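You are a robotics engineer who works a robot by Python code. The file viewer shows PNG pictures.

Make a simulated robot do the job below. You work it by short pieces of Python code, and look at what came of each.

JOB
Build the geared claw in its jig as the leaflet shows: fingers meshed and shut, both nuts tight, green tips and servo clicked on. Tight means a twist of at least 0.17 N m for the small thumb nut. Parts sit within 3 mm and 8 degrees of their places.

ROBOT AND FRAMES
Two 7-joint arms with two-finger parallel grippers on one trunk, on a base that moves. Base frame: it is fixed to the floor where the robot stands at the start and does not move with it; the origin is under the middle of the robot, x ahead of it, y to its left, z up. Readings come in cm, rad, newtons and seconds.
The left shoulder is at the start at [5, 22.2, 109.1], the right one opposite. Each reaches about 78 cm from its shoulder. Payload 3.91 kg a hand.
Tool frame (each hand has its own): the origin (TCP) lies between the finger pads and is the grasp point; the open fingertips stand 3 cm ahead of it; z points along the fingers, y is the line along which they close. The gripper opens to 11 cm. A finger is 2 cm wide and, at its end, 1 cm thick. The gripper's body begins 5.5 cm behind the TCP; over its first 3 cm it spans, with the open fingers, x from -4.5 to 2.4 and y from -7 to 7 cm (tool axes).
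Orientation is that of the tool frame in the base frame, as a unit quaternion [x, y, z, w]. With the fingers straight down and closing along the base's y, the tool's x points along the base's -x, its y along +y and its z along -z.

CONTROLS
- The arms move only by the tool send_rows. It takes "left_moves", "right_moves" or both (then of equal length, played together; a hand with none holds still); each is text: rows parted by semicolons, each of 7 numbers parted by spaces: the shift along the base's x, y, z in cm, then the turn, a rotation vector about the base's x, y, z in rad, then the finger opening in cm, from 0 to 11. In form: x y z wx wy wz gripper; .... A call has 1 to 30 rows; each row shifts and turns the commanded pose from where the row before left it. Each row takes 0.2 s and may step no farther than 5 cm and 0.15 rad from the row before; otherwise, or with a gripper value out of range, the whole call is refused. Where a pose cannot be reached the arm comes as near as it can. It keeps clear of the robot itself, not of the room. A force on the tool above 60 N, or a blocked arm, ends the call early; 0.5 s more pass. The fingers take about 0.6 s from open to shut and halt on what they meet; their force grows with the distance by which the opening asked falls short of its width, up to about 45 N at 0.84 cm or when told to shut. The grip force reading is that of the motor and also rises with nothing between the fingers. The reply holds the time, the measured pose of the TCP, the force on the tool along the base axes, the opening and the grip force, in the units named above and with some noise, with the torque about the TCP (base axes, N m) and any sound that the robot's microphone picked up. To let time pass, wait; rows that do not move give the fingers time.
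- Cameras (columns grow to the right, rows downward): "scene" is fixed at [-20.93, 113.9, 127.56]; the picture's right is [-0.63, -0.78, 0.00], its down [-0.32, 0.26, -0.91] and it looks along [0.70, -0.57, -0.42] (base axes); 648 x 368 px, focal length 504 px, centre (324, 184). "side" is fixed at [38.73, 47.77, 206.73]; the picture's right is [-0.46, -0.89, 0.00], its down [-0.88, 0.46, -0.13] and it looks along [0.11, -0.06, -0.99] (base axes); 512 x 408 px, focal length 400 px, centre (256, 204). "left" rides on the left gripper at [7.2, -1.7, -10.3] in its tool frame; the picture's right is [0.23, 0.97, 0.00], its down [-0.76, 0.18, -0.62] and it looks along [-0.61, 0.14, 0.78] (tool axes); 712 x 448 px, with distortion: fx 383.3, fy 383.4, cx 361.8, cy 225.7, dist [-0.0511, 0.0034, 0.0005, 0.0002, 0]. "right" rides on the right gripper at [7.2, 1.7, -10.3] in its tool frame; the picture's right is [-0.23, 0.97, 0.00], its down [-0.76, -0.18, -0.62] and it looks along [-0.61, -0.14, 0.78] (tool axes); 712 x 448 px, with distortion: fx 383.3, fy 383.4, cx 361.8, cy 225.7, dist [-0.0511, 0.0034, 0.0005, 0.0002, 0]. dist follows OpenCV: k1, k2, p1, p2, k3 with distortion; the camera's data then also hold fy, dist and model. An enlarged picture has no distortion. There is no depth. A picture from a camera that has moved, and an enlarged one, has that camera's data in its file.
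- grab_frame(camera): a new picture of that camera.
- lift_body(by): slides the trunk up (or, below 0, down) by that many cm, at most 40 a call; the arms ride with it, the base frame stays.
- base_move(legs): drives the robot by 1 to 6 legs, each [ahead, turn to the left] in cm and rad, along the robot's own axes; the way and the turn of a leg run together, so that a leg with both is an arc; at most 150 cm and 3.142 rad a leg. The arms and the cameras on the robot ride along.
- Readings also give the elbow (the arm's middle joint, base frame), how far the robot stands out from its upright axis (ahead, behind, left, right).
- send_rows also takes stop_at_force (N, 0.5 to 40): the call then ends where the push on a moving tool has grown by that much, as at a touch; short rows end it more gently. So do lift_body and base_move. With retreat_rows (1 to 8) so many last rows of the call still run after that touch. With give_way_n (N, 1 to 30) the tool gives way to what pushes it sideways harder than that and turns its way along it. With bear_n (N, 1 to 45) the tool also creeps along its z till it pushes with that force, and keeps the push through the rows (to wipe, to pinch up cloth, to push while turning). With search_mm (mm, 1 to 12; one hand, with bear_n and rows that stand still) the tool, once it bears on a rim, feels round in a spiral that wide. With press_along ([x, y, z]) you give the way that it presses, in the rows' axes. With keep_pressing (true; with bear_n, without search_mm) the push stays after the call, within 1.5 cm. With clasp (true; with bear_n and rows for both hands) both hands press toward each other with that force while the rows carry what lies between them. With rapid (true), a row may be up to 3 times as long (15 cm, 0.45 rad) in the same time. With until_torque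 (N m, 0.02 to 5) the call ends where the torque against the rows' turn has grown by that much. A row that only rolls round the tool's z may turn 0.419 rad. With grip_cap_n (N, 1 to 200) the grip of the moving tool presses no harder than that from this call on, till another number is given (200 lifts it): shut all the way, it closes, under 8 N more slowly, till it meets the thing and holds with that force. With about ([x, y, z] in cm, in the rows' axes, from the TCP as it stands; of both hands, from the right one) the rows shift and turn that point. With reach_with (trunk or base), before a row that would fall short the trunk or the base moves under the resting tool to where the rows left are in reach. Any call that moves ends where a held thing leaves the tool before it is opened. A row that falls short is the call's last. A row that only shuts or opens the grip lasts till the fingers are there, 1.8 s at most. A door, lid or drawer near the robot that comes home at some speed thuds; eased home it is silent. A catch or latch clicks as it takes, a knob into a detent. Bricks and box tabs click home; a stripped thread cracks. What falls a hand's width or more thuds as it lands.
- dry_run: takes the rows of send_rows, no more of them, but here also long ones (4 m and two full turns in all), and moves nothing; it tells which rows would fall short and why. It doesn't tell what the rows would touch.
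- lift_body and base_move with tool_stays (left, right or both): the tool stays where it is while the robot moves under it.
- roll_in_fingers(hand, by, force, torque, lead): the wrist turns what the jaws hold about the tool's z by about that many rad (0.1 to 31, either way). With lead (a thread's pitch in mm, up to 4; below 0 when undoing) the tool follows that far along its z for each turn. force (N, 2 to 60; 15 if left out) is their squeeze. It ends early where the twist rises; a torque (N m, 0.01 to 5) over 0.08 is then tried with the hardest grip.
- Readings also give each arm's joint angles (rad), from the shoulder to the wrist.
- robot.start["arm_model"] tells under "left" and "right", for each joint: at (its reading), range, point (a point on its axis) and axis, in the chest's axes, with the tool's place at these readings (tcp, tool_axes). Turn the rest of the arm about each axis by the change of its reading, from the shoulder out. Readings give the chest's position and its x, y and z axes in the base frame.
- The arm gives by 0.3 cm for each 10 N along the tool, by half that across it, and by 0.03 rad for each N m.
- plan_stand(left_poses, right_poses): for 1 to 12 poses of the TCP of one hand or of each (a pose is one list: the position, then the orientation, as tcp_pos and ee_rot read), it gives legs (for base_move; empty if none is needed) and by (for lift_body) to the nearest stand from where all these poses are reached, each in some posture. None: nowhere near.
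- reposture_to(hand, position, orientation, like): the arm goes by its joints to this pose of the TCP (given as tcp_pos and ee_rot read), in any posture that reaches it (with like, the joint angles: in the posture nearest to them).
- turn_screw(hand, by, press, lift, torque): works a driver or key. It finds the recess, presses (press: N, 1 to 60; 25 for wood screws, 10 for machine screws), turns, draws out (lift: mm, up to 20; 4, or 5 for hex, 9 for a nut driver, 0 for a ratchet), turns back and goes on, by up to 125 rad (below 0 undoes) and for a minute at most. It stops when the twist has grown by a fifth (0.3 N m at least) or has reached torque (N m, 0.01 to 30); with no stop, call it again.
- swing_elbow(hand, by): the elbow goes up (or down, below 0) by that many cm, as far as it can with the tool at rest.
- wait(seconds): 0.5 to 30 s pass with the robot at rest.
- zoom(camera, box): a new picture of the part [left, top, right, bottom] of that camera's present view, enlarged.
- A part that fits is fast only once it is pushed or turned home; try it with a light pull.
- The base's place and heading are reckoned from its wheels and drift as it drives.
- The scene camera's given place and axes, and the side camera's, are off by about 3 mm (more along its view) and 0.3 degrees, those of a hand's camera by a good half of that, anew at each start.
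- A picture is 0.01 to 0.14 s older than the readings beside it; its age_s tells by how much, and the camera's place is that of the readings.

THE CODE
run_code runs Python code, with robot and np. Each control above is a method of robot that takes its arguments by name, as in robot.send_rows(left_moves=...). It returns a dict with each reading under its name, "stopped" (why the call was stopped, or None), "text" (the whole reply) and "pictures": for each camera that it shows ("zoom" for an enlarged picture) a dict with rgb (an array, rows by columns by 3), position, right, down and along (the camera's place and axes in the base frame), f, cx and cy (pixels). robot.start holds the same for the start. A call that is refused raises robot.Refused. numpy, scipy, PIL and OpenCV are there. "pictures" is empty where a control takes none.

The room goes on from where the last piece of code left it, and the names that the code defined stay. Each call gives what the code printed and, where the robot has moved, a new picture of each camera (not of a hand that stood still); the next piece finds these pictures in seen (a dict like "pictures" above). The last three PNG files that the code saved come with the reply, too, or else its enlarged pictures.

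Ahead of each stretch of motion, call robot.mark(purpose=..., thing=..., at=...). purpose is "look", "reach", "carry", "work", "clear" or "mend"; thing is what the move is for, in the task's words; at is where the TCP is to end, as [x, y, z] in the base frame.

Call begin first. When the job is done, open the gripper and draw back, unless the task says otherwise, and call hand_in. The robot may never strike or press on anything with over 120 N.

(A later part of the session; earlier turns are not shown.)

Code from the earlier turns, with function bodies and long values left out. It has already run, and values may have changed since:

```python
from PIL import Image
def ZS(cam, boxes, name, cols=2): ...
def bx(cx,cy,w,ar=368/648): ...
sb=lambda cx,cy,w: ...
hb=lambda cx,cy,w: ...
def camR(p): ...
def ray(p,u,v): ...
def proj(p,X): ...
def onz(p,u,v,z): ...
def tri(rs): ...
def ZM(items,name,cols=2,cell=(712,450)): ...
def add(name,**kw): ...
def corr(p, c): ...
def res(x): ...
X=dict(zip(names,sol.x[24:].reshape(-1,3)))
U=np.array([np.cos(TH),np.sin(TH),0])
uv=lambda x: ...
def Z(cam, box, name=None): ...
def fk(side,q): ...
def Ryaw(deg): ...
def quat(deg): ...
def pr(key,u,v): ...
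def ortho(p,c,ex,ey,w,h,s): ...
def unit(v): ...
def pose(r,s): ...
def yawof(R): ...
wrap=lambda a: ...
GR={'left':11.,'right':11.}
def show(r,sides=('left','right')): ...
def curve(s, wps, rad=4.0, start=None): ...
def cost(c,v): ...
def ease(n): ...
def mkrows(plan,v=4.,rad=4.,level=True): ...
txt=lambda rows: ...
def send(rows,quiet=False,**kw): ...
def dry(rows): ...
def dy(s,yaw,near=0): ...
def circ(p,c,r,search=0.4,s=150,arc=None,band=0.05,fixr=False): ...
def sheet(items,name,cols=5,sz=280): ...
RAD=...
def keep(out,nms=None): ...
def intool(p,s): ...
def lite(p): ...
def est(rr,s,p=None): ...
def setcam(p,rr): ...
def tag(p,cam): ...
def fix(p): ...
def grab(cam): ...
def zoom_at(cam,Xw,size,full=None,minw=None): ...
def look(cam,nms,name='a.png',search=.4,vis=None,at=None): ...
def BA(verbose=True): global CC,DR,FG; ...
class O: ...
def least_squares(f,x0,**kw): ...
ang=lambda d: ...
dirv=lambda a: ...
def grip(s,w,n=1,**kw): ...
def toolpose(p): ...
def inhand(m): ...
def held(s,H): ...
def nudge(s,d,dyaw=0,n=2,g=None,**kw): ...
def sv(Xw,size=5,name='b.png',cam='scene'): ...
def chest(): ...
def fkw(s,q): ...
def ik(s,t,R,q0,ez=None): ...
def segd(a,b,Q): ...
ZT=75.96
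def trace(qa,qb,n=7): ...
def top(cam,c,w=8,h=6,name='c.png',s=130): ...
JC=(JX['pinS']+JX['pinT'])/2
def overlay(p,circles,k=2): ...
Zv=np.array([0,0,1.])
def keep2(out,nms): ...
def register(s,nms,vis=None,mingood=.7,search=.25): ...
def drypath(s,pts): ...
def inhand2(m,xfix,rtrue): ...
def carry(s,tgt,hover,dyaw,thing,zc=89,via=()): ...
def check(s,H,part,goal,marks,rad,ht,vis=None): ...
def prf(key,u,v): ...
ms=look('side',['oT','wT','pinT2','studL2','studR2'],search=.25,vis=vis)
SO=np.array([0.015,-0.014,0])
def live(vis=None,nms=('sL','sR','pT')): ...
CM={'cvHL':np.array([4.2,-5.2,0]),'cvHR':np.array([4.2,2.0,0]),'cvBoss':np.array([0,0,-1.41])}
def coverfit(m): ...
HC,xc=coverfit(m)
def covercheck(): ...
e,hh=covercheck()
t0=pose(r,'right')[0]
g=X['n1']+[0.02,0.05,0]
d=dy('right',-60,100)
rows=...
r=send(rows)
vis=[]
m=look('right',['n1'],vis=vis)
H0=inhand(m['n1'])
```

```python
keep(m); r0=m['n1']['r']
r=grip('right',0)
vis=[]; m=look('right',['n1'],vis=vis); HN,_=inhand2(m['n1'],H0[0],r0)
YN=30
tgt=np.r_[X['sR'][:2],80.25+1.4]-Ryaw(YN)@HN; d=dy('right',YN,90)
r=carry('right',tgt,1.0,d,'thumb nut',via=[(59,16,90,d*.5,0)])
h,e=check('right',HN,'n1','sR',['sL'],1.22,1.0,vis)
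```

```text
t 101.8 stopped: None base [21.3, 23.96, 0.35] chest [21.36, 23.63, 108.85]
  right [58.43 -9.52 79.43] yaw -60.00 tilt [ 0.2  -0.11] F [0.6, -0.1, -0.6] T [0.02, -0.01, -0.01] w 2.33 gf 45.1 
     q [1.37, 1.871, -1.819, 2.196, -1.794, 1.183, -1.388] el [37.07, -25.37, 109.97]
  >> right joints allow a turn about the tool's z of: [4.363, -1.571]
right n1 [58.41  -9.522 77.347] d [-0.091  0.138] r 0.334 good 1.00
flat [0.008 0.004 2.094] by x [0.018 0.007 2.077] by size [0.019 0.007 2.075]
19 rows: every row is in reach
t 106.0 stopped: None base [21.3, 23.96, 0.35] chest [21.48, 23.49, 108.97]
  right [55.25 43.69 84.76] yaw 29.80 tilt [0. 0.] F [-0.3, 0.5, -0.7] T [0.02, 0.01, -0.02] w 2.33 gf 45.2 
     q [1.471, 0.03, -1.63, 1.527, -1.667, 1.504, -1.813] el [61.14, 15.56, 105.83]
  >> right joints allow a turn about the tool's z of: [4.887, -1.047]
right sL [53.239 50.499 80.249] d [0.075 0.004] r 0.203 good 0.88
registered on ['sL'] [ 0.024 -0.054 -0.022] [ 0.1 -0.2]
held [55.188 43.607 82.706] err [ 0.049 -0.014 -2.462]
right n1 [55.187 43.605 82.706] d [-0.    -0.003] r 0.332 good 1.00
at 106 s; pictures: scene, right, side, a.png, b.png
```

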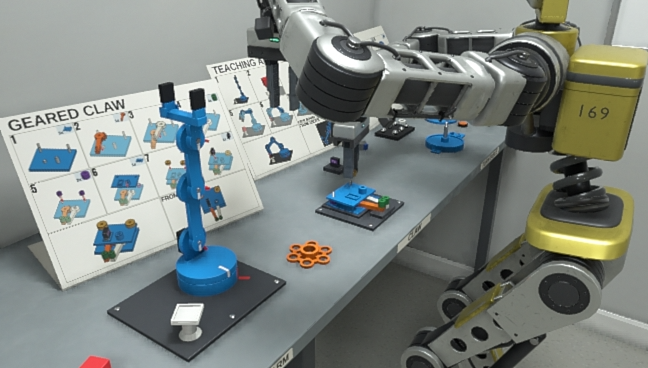

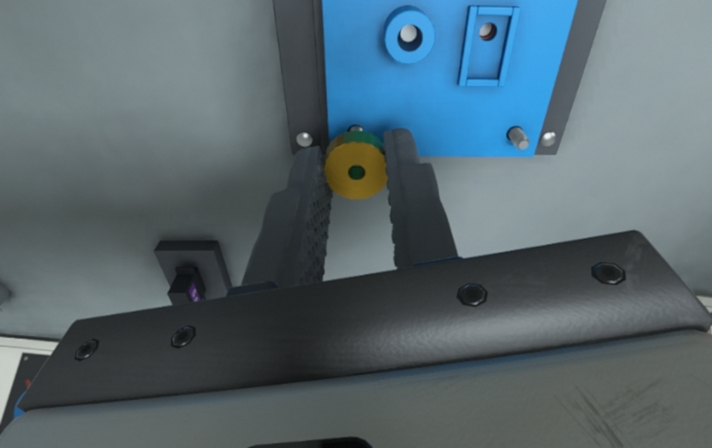

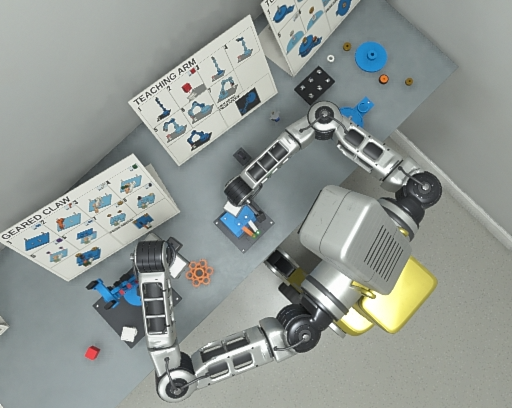

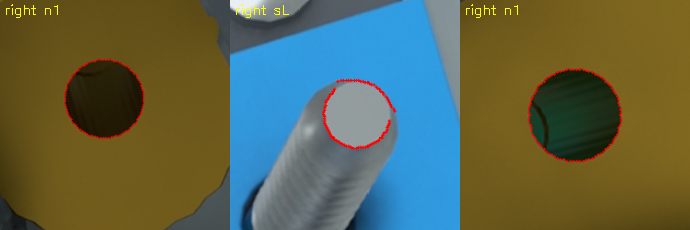

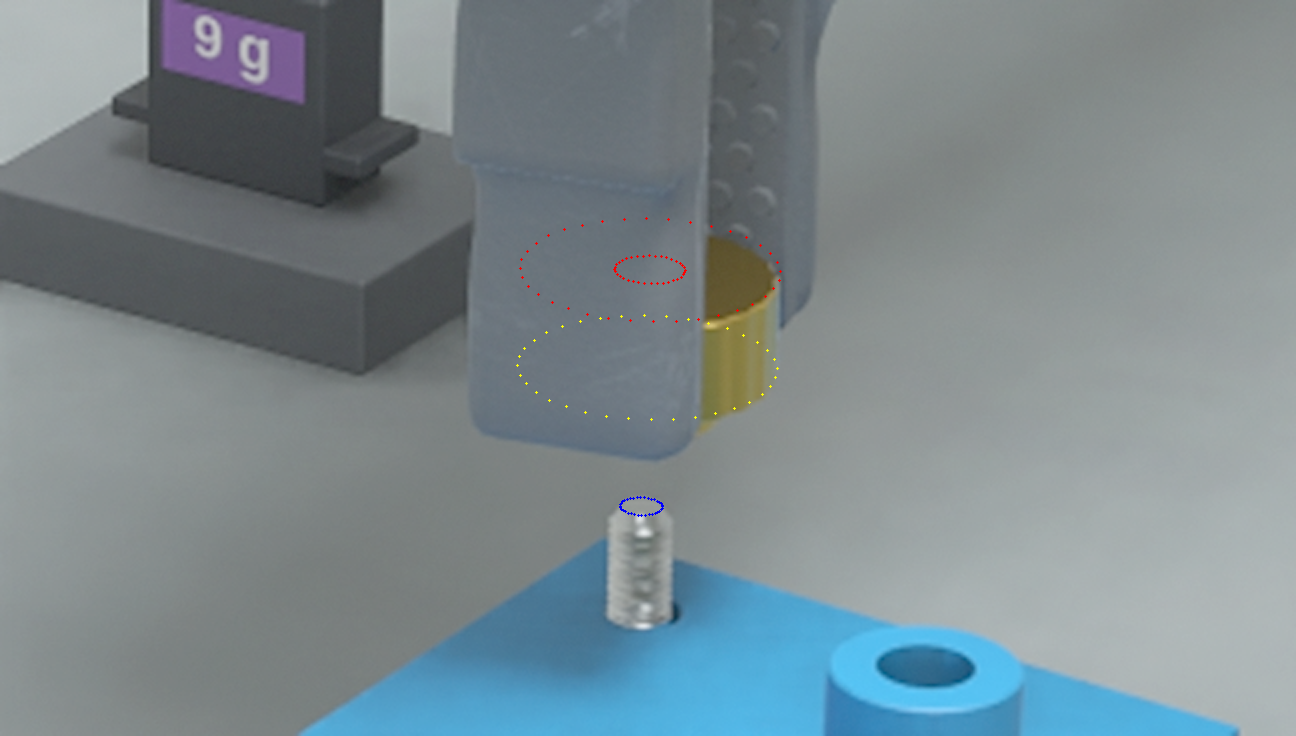

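```python
pSeat=top('right',np.r_[(JC+1.2*U)[:2],79.45],8,6,'c.png')
pServo=zoom_at('right',(X['sv1']+X['sv3'])/2-Zv,6)
r=send({'right':[[.025,0,-0.4,0,0,0,0],[0,0,-0.35,0,0,0,0]]+[[0,0,-0.15,0,0,0,0]]*9},stop_at_force=4)
vis=[]; register('right',['sL'],vis); h=held('right',HN); print(h,X['sR']-h,'nut bottom',h[2]-1.4)
m=look('right',['n1'],at={'n1':h},search=.25,vis=vis); sheet(vis,'a.png')
p=sv(X['sR'],3)
```

```text
t 108.5 stopped: stopped in row 10 (right hand): the force on the tool changed by as much as was asked; the commanded pose now lies on the row's line, as far along as the tool got base [21.3, 23.96, 0.35] chest [21.47, 23.49, 108.97]
  right [55.34 43.56 83.11] yaw 29.66 tilt [-0.03  0.11] F [-2.5, 1.6, 0.2] T [0.03, 0.02, 0.0] w 2.33 gf 44.4 
     q [1.443, 0.03, -1.655, 1.517, -1.693, 1.475, -1.819] el [61.17, 15.42, 105.03]
  >> right joints allow a turn about the tool's z of: [4.887, -1.047]
  >> stopped in row 10 (right hand): the force on the tool changed by as much as was asked; the commanded pose now lies on the row's line, as far along as the tool got
right sL [53.264 50.477 80.249] d [ 0.1   -0.018] r 0.203 good 0.87
registered on ['sL'] [ 0.049 -0.066 -0.034] [ 0.2 -0.2]
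[55.234 43.556 81.024] [ 0.003  0.038 -0.779] nut bottom 79.62355281718621
right n1 [55.233 43.553 81.024] d [-0.002 -0.003] r 0.332 good 1.00
at 109 s; pictures: scene, right, side, c.png, a.png, b.png
```

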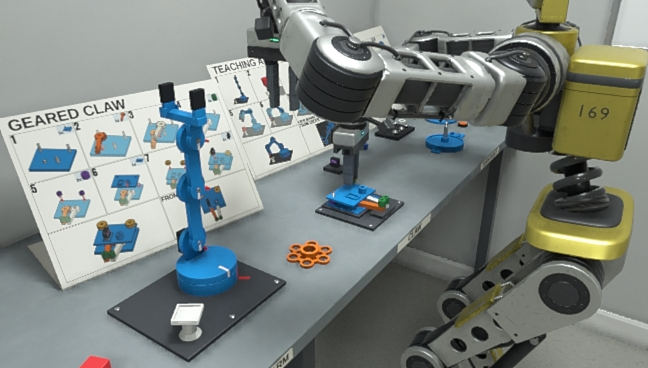

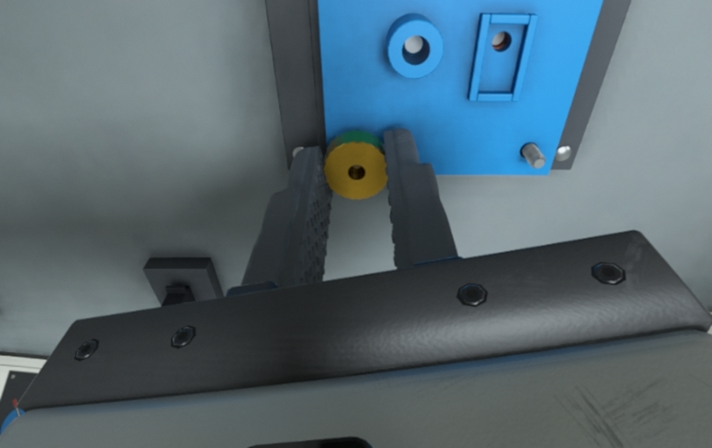

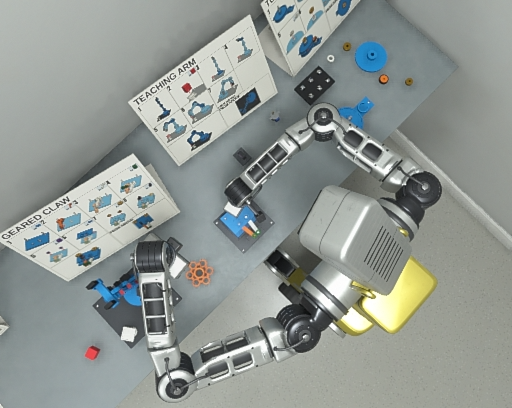

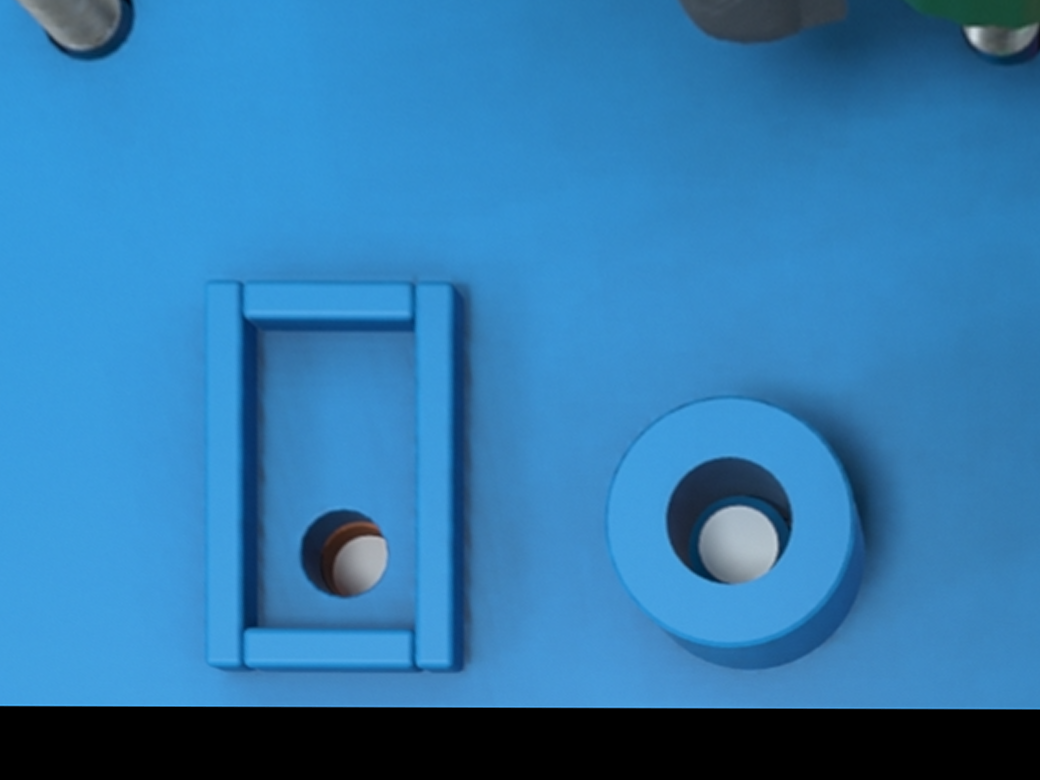

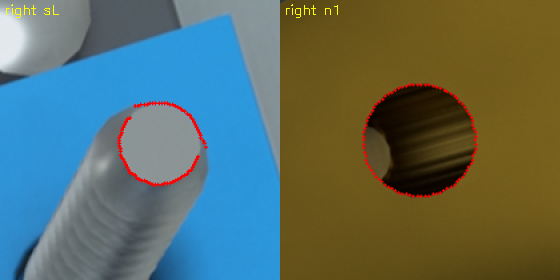

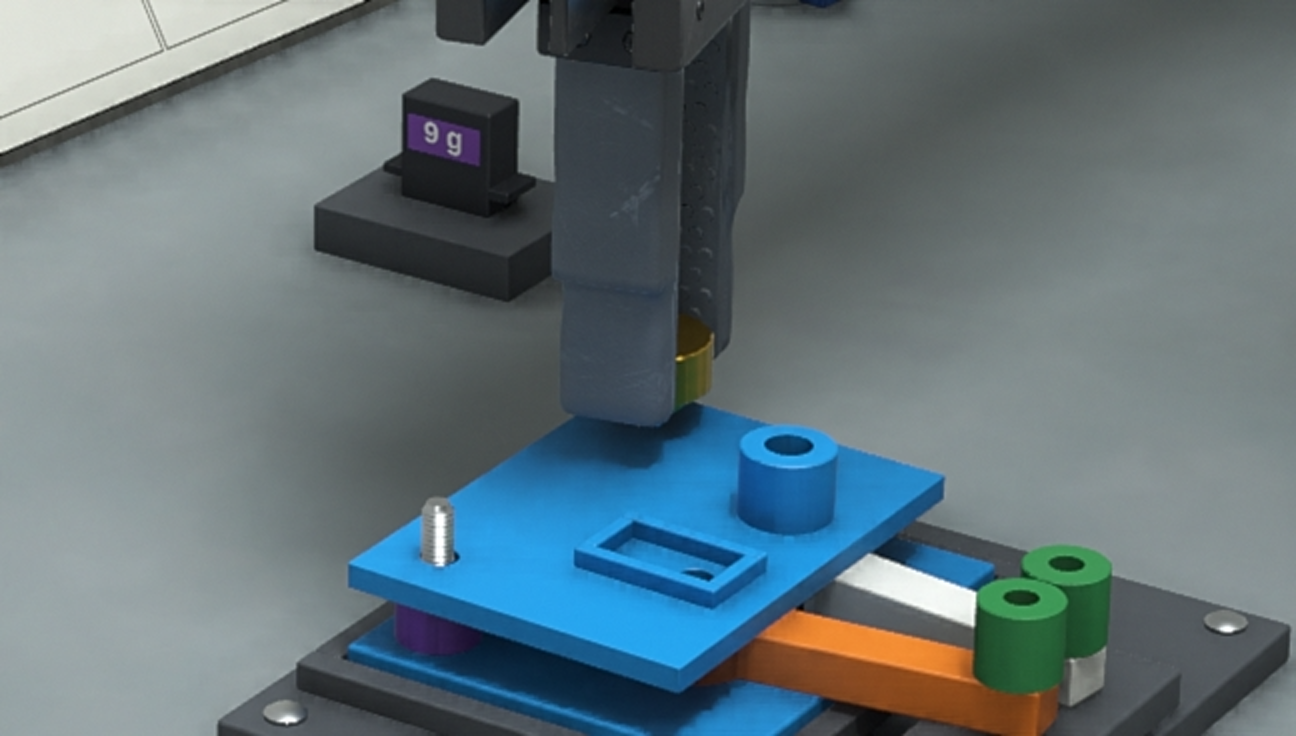

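```python
robot.mark(purpose='work',thing='thumb nut',at=[float(X['sR'][0]),float(X['sR'][1]),82.63])
r=show(robot.roll_in_fingers(hand='right',by=31,force=15,torque=0.25,lead=1.0),('right',)); GR['right']=r['right_grip_width']
def nutcheck(stud):
    c=np.r_[X[stud][:2],80.56]
    cs=[(c,1.22,(255,0,0)),(c,.33,(255,0,0)),(c-Zv,1.22,(255,255,0))]
    ps=zoom_at('scene',c-Zv,3,minw=54); Image.fromarray(overlay(ps,cs)).save('b.png')
    ph=zoom_at('right',c-.3*Zv,3.5); Image.fromarray(overlay(ph,cs,1)).save('a.png')
nutcheck('sR')
```

```text
t 171.9 stopped: the twist at the wrist rose to the torque asked for base [21.31, 23.96, 0.35] chest [21.49, 23.47, 108.97]
  right [55.29 43.64 82.79] yaw -135.95 tilt [0.17 0.19] F [-0.4, 0.1, 0.0] T [-0.01, 0.0, 0.0] w 3.85 gf 0.0 
     q [1.415, 0.03, -1.632, 1.517, -1.728, 1.496, 1.073] el [60.9, 15.31, 104.17]
  >> fingers rolled: 25.796
  >> strokes: 11
  >> stopped: the twist at the wrist rose to the torque asked for
at 172 s; pictures: scene, right, side, b.png, a.png
```

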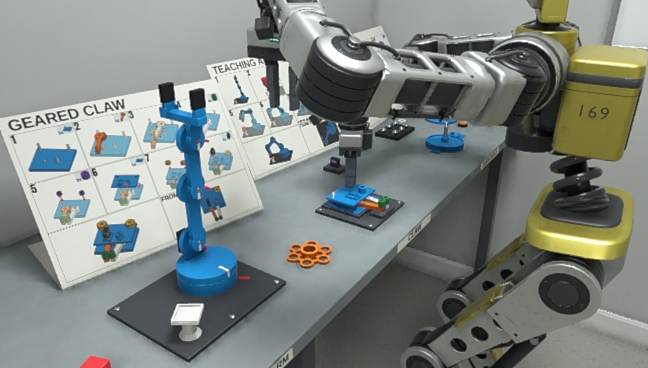

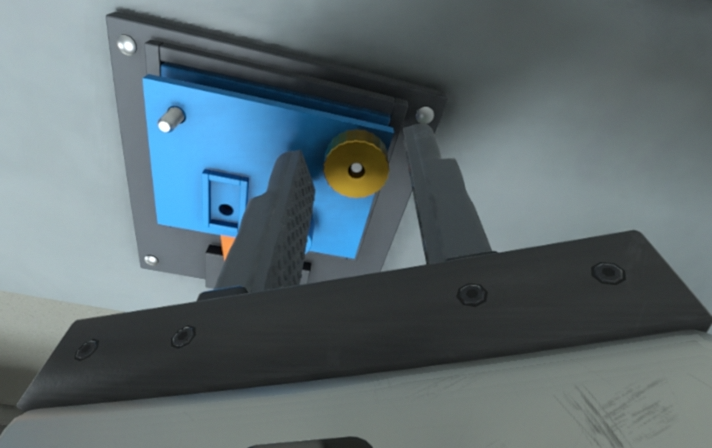

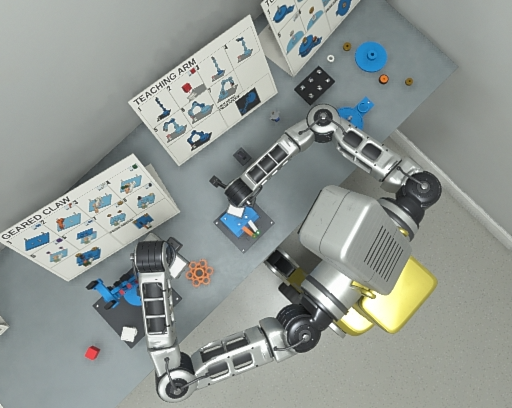

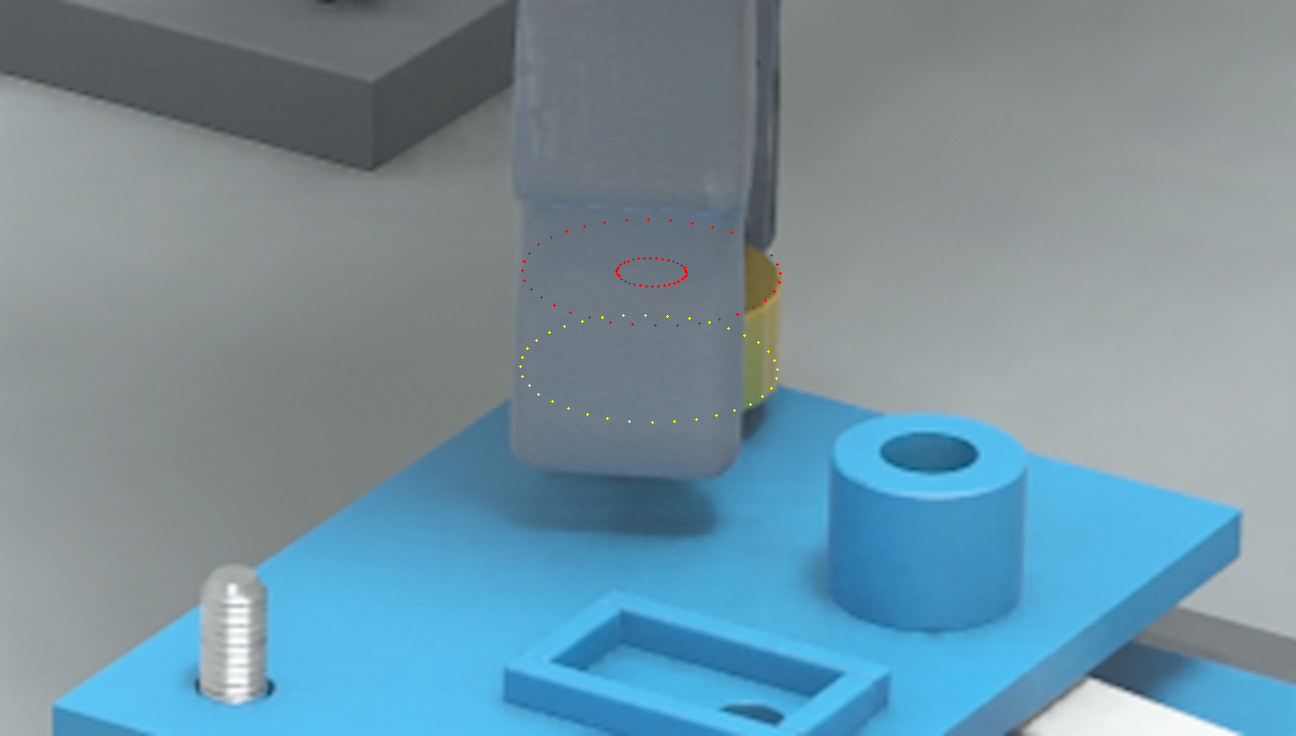

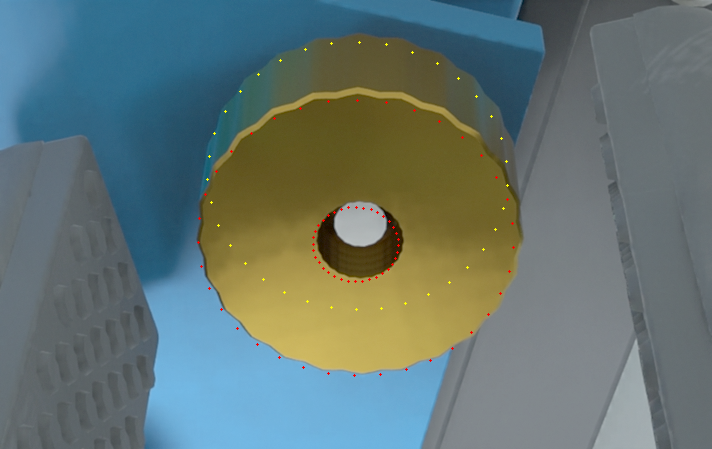

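```python
BA(False); print(X['n1'],X['n2'],X['studL2'])
t0=pose(r,'right')[0]; g=X['n2']; d=dy('right',-70,70)
rows=mkrows({'right':[(t0[0],t0[1],90,d*.05,4),(61,12,91,d*.5,4),(g[0],g[1],90,d*.97,4),(g[0],g[1],82.5,d,4)]},v=4.6,rad=3.5)
rows['right']+=[[0,0,-(82.5-ZT-3.65)*k,0,0,0,4] for k in(.35,.3,.23,.12)]; dry(rows)
robot.mark(purpose='reach',thing='thumb nut',at=[float(g[0]),float(g[1]),ZT+3.65])
r=send(rows)
vis=[]; m=look('right',['n2'],vis=vis); H0=inhand(m['n2']); print(H0)
X['nR']=np.r_[X['sR'][:2],80.56]; RAD['nR']=.33
live(vis,('sL','sR','oT','wT')); look('scene',['nR'],vis=vis,search=.5); sheet(vis,'a.png',6,230)
p=sv(X['pT'],5)
```

```text
rms 0.66 worst [('ttS2', ('side', 0), 4.3), ('pBL', ('left', 0), 3.4), ('rest1', ('side', 0), 3.3), ('pFL', ('left', 9.6), 3.1)] DR [-0.699 -0.25 ] 0.13 FG [0.977 0.076 3.005]
[58.484 -9.608 77.34 ] [ 66.724 -26.43   77.34 ] [53.075 50.574 80.255]
25 rows: every row is in reach
t 177.2 stopped: None base [21.3, 23.96, 0.35] chest [21.49, 23.47, 108.96]
  right [ 66.63 -26.49  79.69] yaw -69.80 tilt [0. 0.] F [-0.3, 0.3, 0.5] T [0.02, -0.01, 0.01] w 3.85 gf 0.0 
     q [1.361, 1.768, -1.763, 1.452, -1.478, 1.183, -1.915] el [39.9, -24.9, 109.38]
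  >> right joints allow a turn about the tool's z of: [4.887, -1.047]
right n2 [ 66.648 -26.531  77.34 ] d [-0.075 -0.1  ] r 0.336 good 1.00
[ 0.071 -0.025  2.333]
side sL [53.105 50.504 80.249] d [-0.059  0.009] r 0.214 good 0.97
side sR [55.249 43.623 80.244] d [0.012 0.029] r 0.227 good 0.86
side oT [44.014 44.805 80.06 ] d [-0.034 -0.018] r 0.311 good 0.91
side wT [44.491 43.239 80.06 ] d [-0.016  0.06 ] r 0.324 good 0.73
scene nR [55.184 43.675 80.56 ] d [-0.053  0.082] r 0.314 good 0.67
at 177 s; pictures: scene, right, side, a.png, b.png
```

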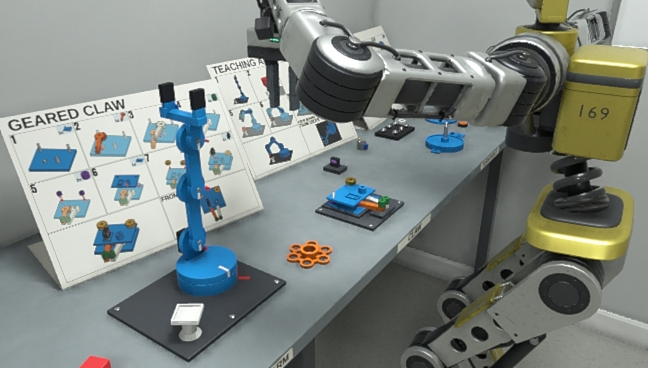

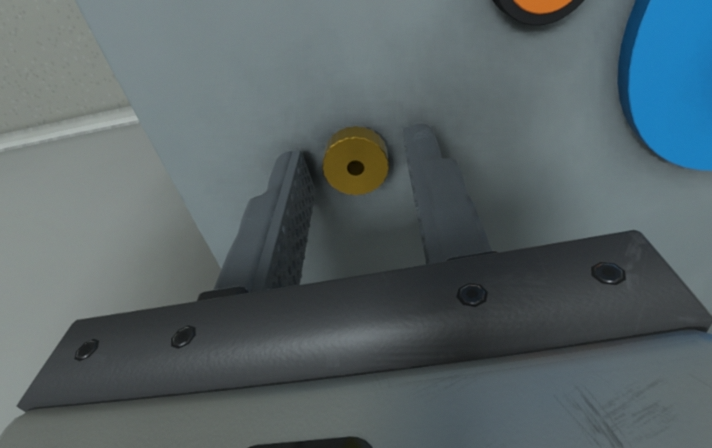

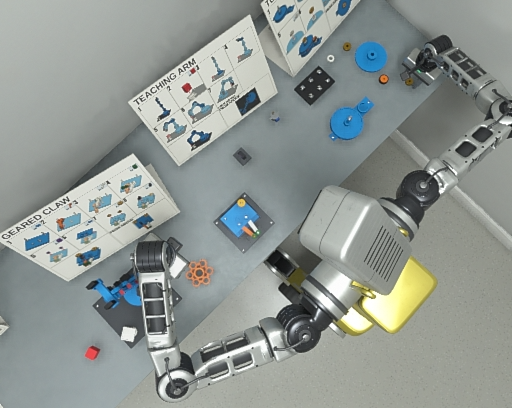

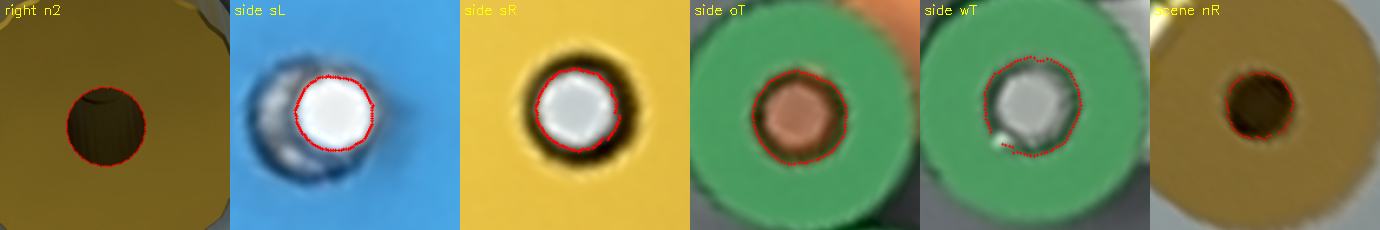

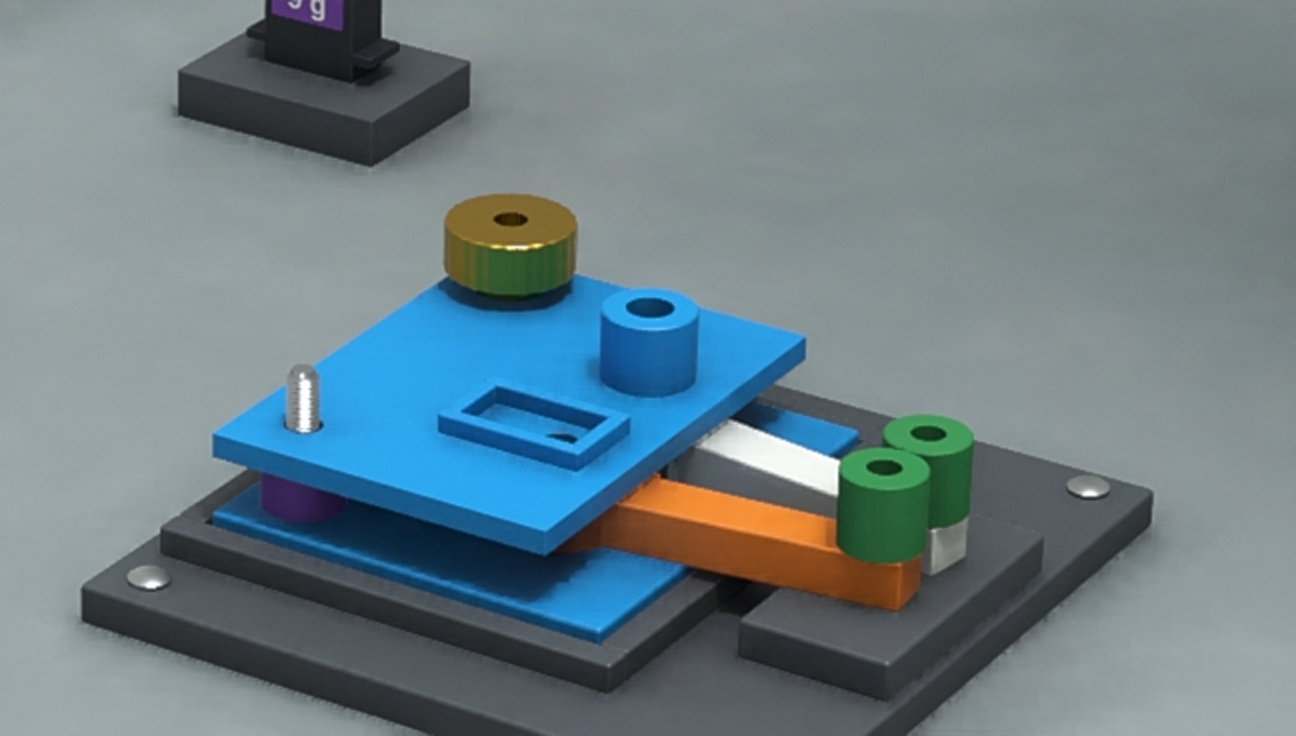

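```python
dx=0.10*Ryaw(-69.8)[:,0]
r=send({'right':[[dx[0],dx[1],0,0,0,0,3.2],[0,0,0,0,0,0,0]]})
vis=[]; m=look('right',['n2'],vis=vis); _,HN=inhand2(m['n2'],0,0.333); HN=(HN+inhand(m['n2']))/2; print(HN)
X['nR']=np.r_[X['sR'][:2],80.53]
tgt=np.r_[X['sL'][:2],80.25+1.4]-Ryaw(YN)@HN; d=dy('right',YN,90)
r=carry('right',tgt,1.0,d,'thumb nut',zc=90,via=[(61,12,91,d*.5,0)])
h,e=check('right',HN,'n2','sL',['nR'],1.22,1.0,vis)
```

```text
t 178.2 stopped: None base [21.3, 23.96, 0.35] chest [21.49, 23.47, 108.96]
  right [ 66.72 -26.49  79.6 ] yaw -69.80 tilt [0. 0.] F [-0.3, 0.4, 0.0] T [-0.03, -0.03, -0.05] w 2.33 gf 45.1 
     q [1.361, 1.772, -1.763, 1.459, -1.478, 1.182, -1.911] el [39.9, -24.9, 109.38]
  >> right joints allow a turn about the tool's z of: [4.887, -1.047]
right n2 [ 66.695 -26.553  77.34 ] d [-0.029 -0.123] r 0.336 good 1.00
flat [-0.021 -0.004  2.303] by x [0.    0.002 2.266] by size [0.033 0.01  2.208]
[0.006 0.003 2.256]
25 rows: every row is in reach
t 183.6 stopped: None base [21.3, 23.96, 0.35] chest [21.47, 23.56, 108.85]
  right [52.94 50.61 84.9 ] yaw 30.02 tilt [0.08 0.14] F [-0.3, 0.1, -0.6] T [0.01, 0.03, 0.01] w 2.33 gf 44.6 
     q [1.461, -0.225, -1.614, 1.22, -1.667, 1.513, -1.868] el [57.33, 21.79, 105.66]
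  >> right joints allow a turn about the tool's z of: [4.887, -1.047]
right nR [55.227 43.614 80.53 ] d [-0.037  0.005] r 0.335 good 0.96
registered on ['nR'] [-0.006  0.026  0.003] [-0.   0.1]
held [53.038 50.588 82.657] err [ 0.082 -0.098 -2.409]
right n2 [53.035 50.585 82.657] d [-0.003 -0.003] r 0.334 good 1.00
at 184 s; pictures: scene, right, side, a.png, b.png
```

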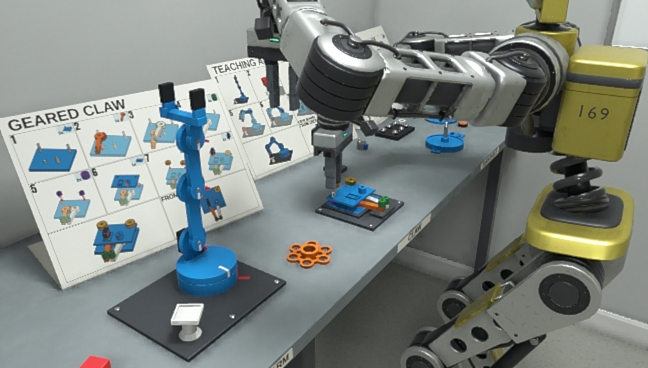

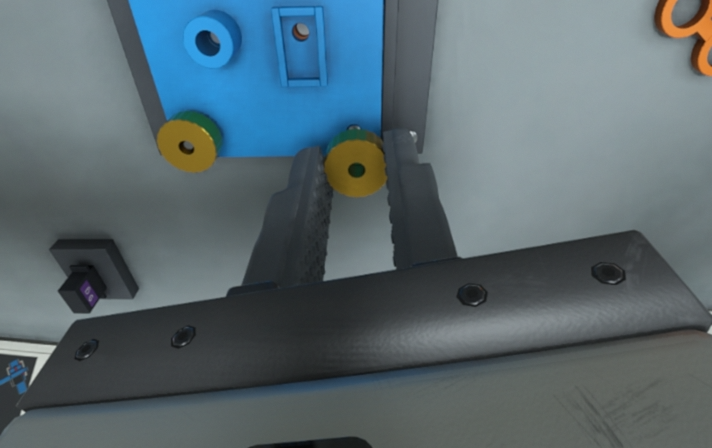

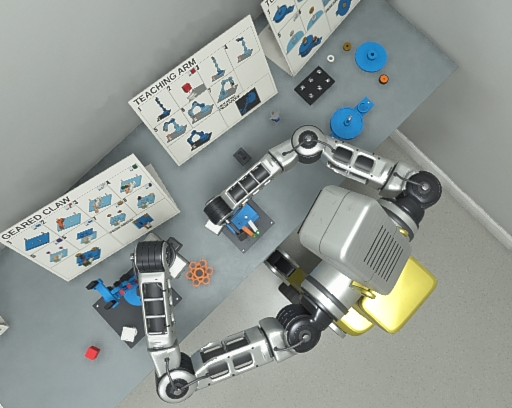

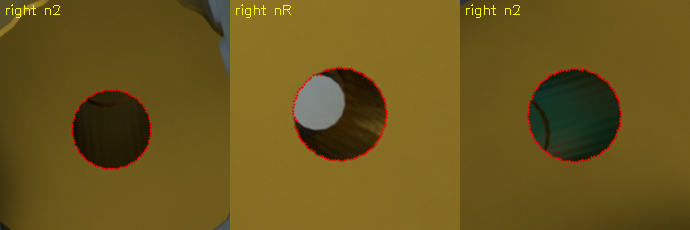

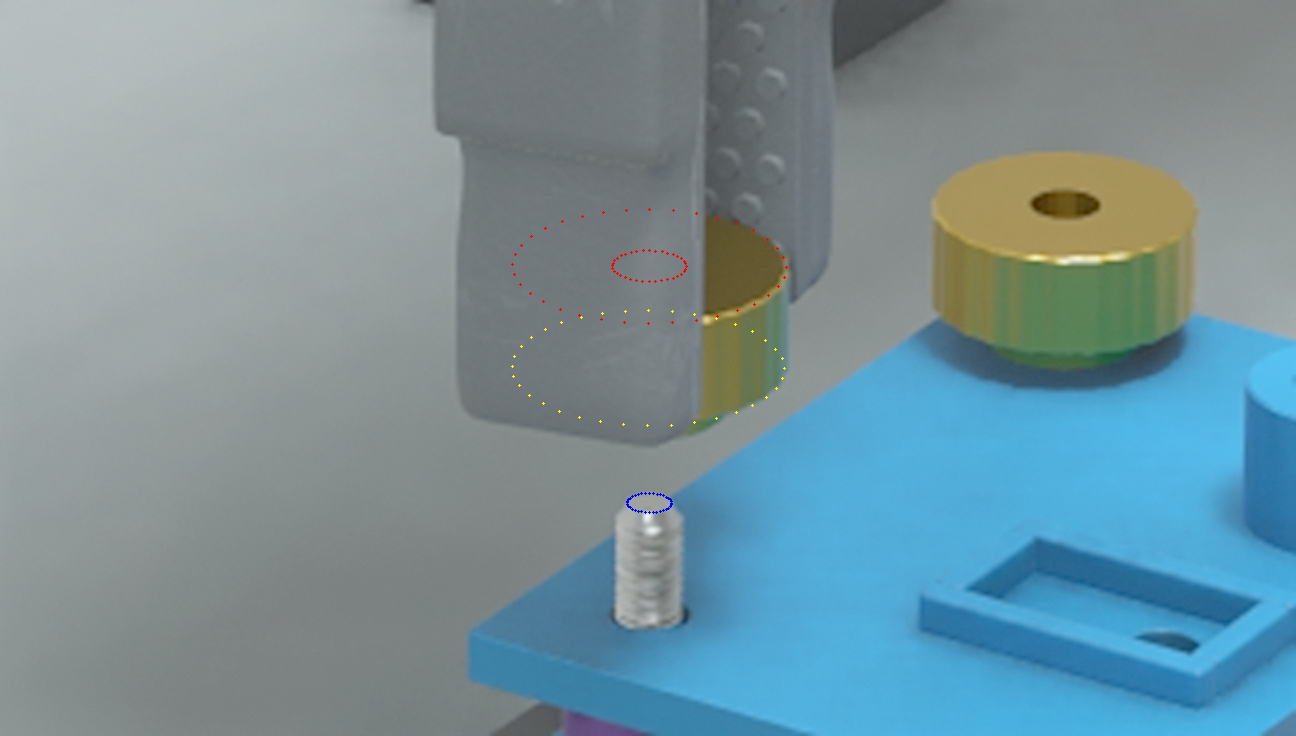

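```python
pServo2=zoom_at('right',(X['sv1']+X['sv3'])/2-Zv,6)
r=nudge('right',[e[0]*.85,e[1]*.85,-0.7])
h,e=check('right',HN,'n2','sL',['nR'],1.22,1.0)
if np.linalg.norm(e[:2])<0.1:
    r=send({'right':[[e[0]*.6,e[1]*.6,-0.15,0,0,0,0]]+[[0,0,-0.15,0,0,0,0]]*8},stop_at_force=4)
    h,e=check('right',HN,'n2','sL',['nR'],1.22,1.0); print('nut bottom',h[2]-1.4)
```

```text
t 184.4 stopped: None base [21.3, 23.96, 0.35] chest [21.47, 23.56, 108.85]
  right [53.13 50.46 84.21] yaw 29.80 tilt [0.19 0.17] F [0.3, 0.3, -0.2] T [-0.03, 0.04, 0.04] w 2.33 gf 44.9 
     q [1.45, -0.222, -1.625, 1.222, -1.674, 1.503, -1.868] el [57.78, 22.06, 104.99]
  >> right joints allow a turn about the tool's z of: [4.887, -1.047]
right nR [55.268 43.578 80.53 ] d [ 0.004 -0.031] r 0.335 good 0.96
registered on ['nR'] [0.023 0.002 0.011] [0.1 0. ]
held [53.104 50.486 81.966] err [ 0.016  0.004 -1.717]
right n2 [53.1   50.482 81.966] d [-0.004 -0.003] r 0.334 good 1.00
t 186.9 stopped: stopped in row 9 (right hand): the force on the tool changed by as much as was asked; the commanded pose now lies on the row's line, as far along as the tool got base [21.3, 23.96, 0.35] chest [21.46, 23.56, 108.84]
  right [53.1  50.46 83.17] yaw 29.80 tilt [0.19 0.17] F [-0.1, 0.6, -0.1] T [-0.02, -0.03, 0.0] w 2.33 gf 45.9 
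     q [1.433, -0.225, -1.641, 1.211, -1.684, 1.485, -1.873] el [57.3, 21.74, 104.64]
  >> right joints allow a turn about the tool's z of: [4.887, -1.047]
  >> stopped in row 9 (right hand): the force on the tool changed by as much as was asked; the commanded pose now lies on the row's line, as far along as the tool got
right nR [55.231 43.578 80.53 ] d [-0.033 -0.031] r 0.335 good 0.96
registered on ['nR'] [0.022 0.029 0.015] [0.1 0.1]
held [53.13  50.484 80.952] err [-0.01   0.006 -0.703]
right n2 [53.127 50.481 80.952] d [-0.003 -0.003] r 0.334 good 1.00
nut bottom 79.55169179333
at 187 s; pictures: scene, right, side, a.png, b.png
```

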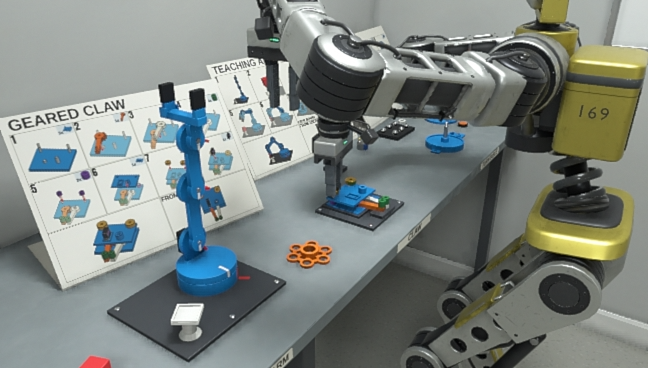

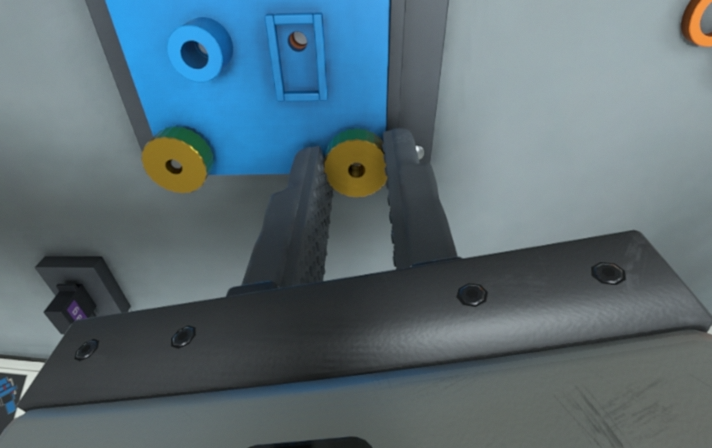

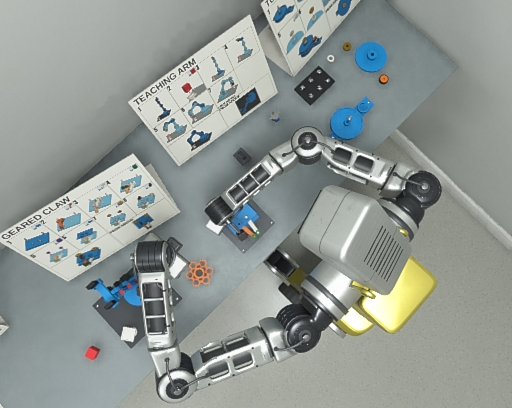

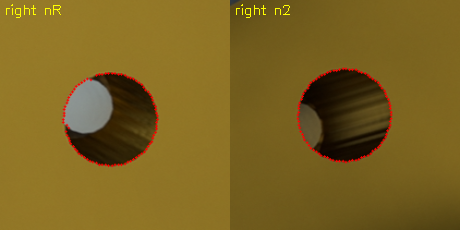

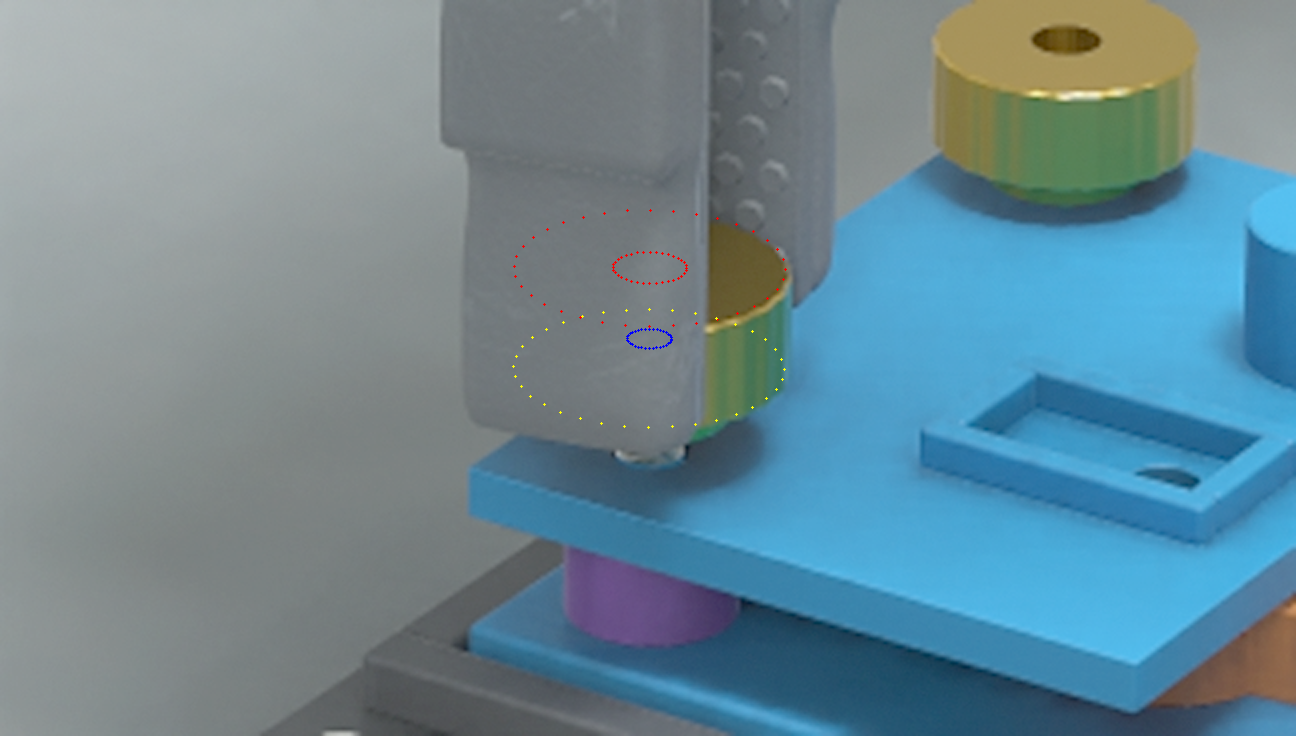

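```python
robot.mark(purpose='work',thing='thumb nut',at=[float(X['sL'][0]),float(X['sL'][1]),82.8])
r=show(robot.roll_in_fingers(hand='right',by=31,force=15,torque=0.25,lead=1.0),('right',)); GR['right']=r['right_grip_width']
nutcheck('sL')
Image.fromarray(np.hstack([overlay(pServo,[(X[k],.03,(255,0,0)) for k in('sv1','sv2','sv3','sv4')],1)[:448],overlay(pServo2,[(X[k],.03,(255,0,0)) for k in('sv1','sv2','sv3','sv4')],1)[:448]])).save('c.png')
for k in('sv1','sv2','sv3','sv4','st1','st3','st4'): print(k,X[k],uv(X[k]))
```

```text
t 246.3 stopped: the twist at the wrist rose to the torque asked for base [21.31, 23.96, 0.35] chest [21.47, 23.56, 108.85]
  right [53.09 50.47 82.78] yaw -171.51 tilt [0.19 0.59] F [0.2, -0.1, -0.1] T [-0.02, 0.04, -0.05] w 3.77 gf 0.1 
     q [1.484, -0.227, -1.716, 1.218, -1.613, 1.415, 1.651] el [57.51, 22.21, 106.25]
  >> fingers rolled: 25.377
  >> strokes: 10
  >> stopped: the twist at the wrist rose to the torque asked for
sv1 [70.508 37.068 79.393] [78.265 14.834 79.393]
sv2 [70.859 35.955 79.414] [78.275 13.667 79.414]
sv3 [68.718 35.309 79.398] [76.039 13.675 79.398]
sv4 [68.396 36.42  79.383] [76.056 14.831 79.383]
st1 [71.41  38.759 76.949] [79.622 16.187 76.949]
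st3 [67.839 33.528 76.964] [74.678 12.229 76.964]
st4 [66.671 37.293 76.974] [74.662 16.17  76.974]
at 246 s; pictures: scene, right, side, b.png, a.png, c.png
```

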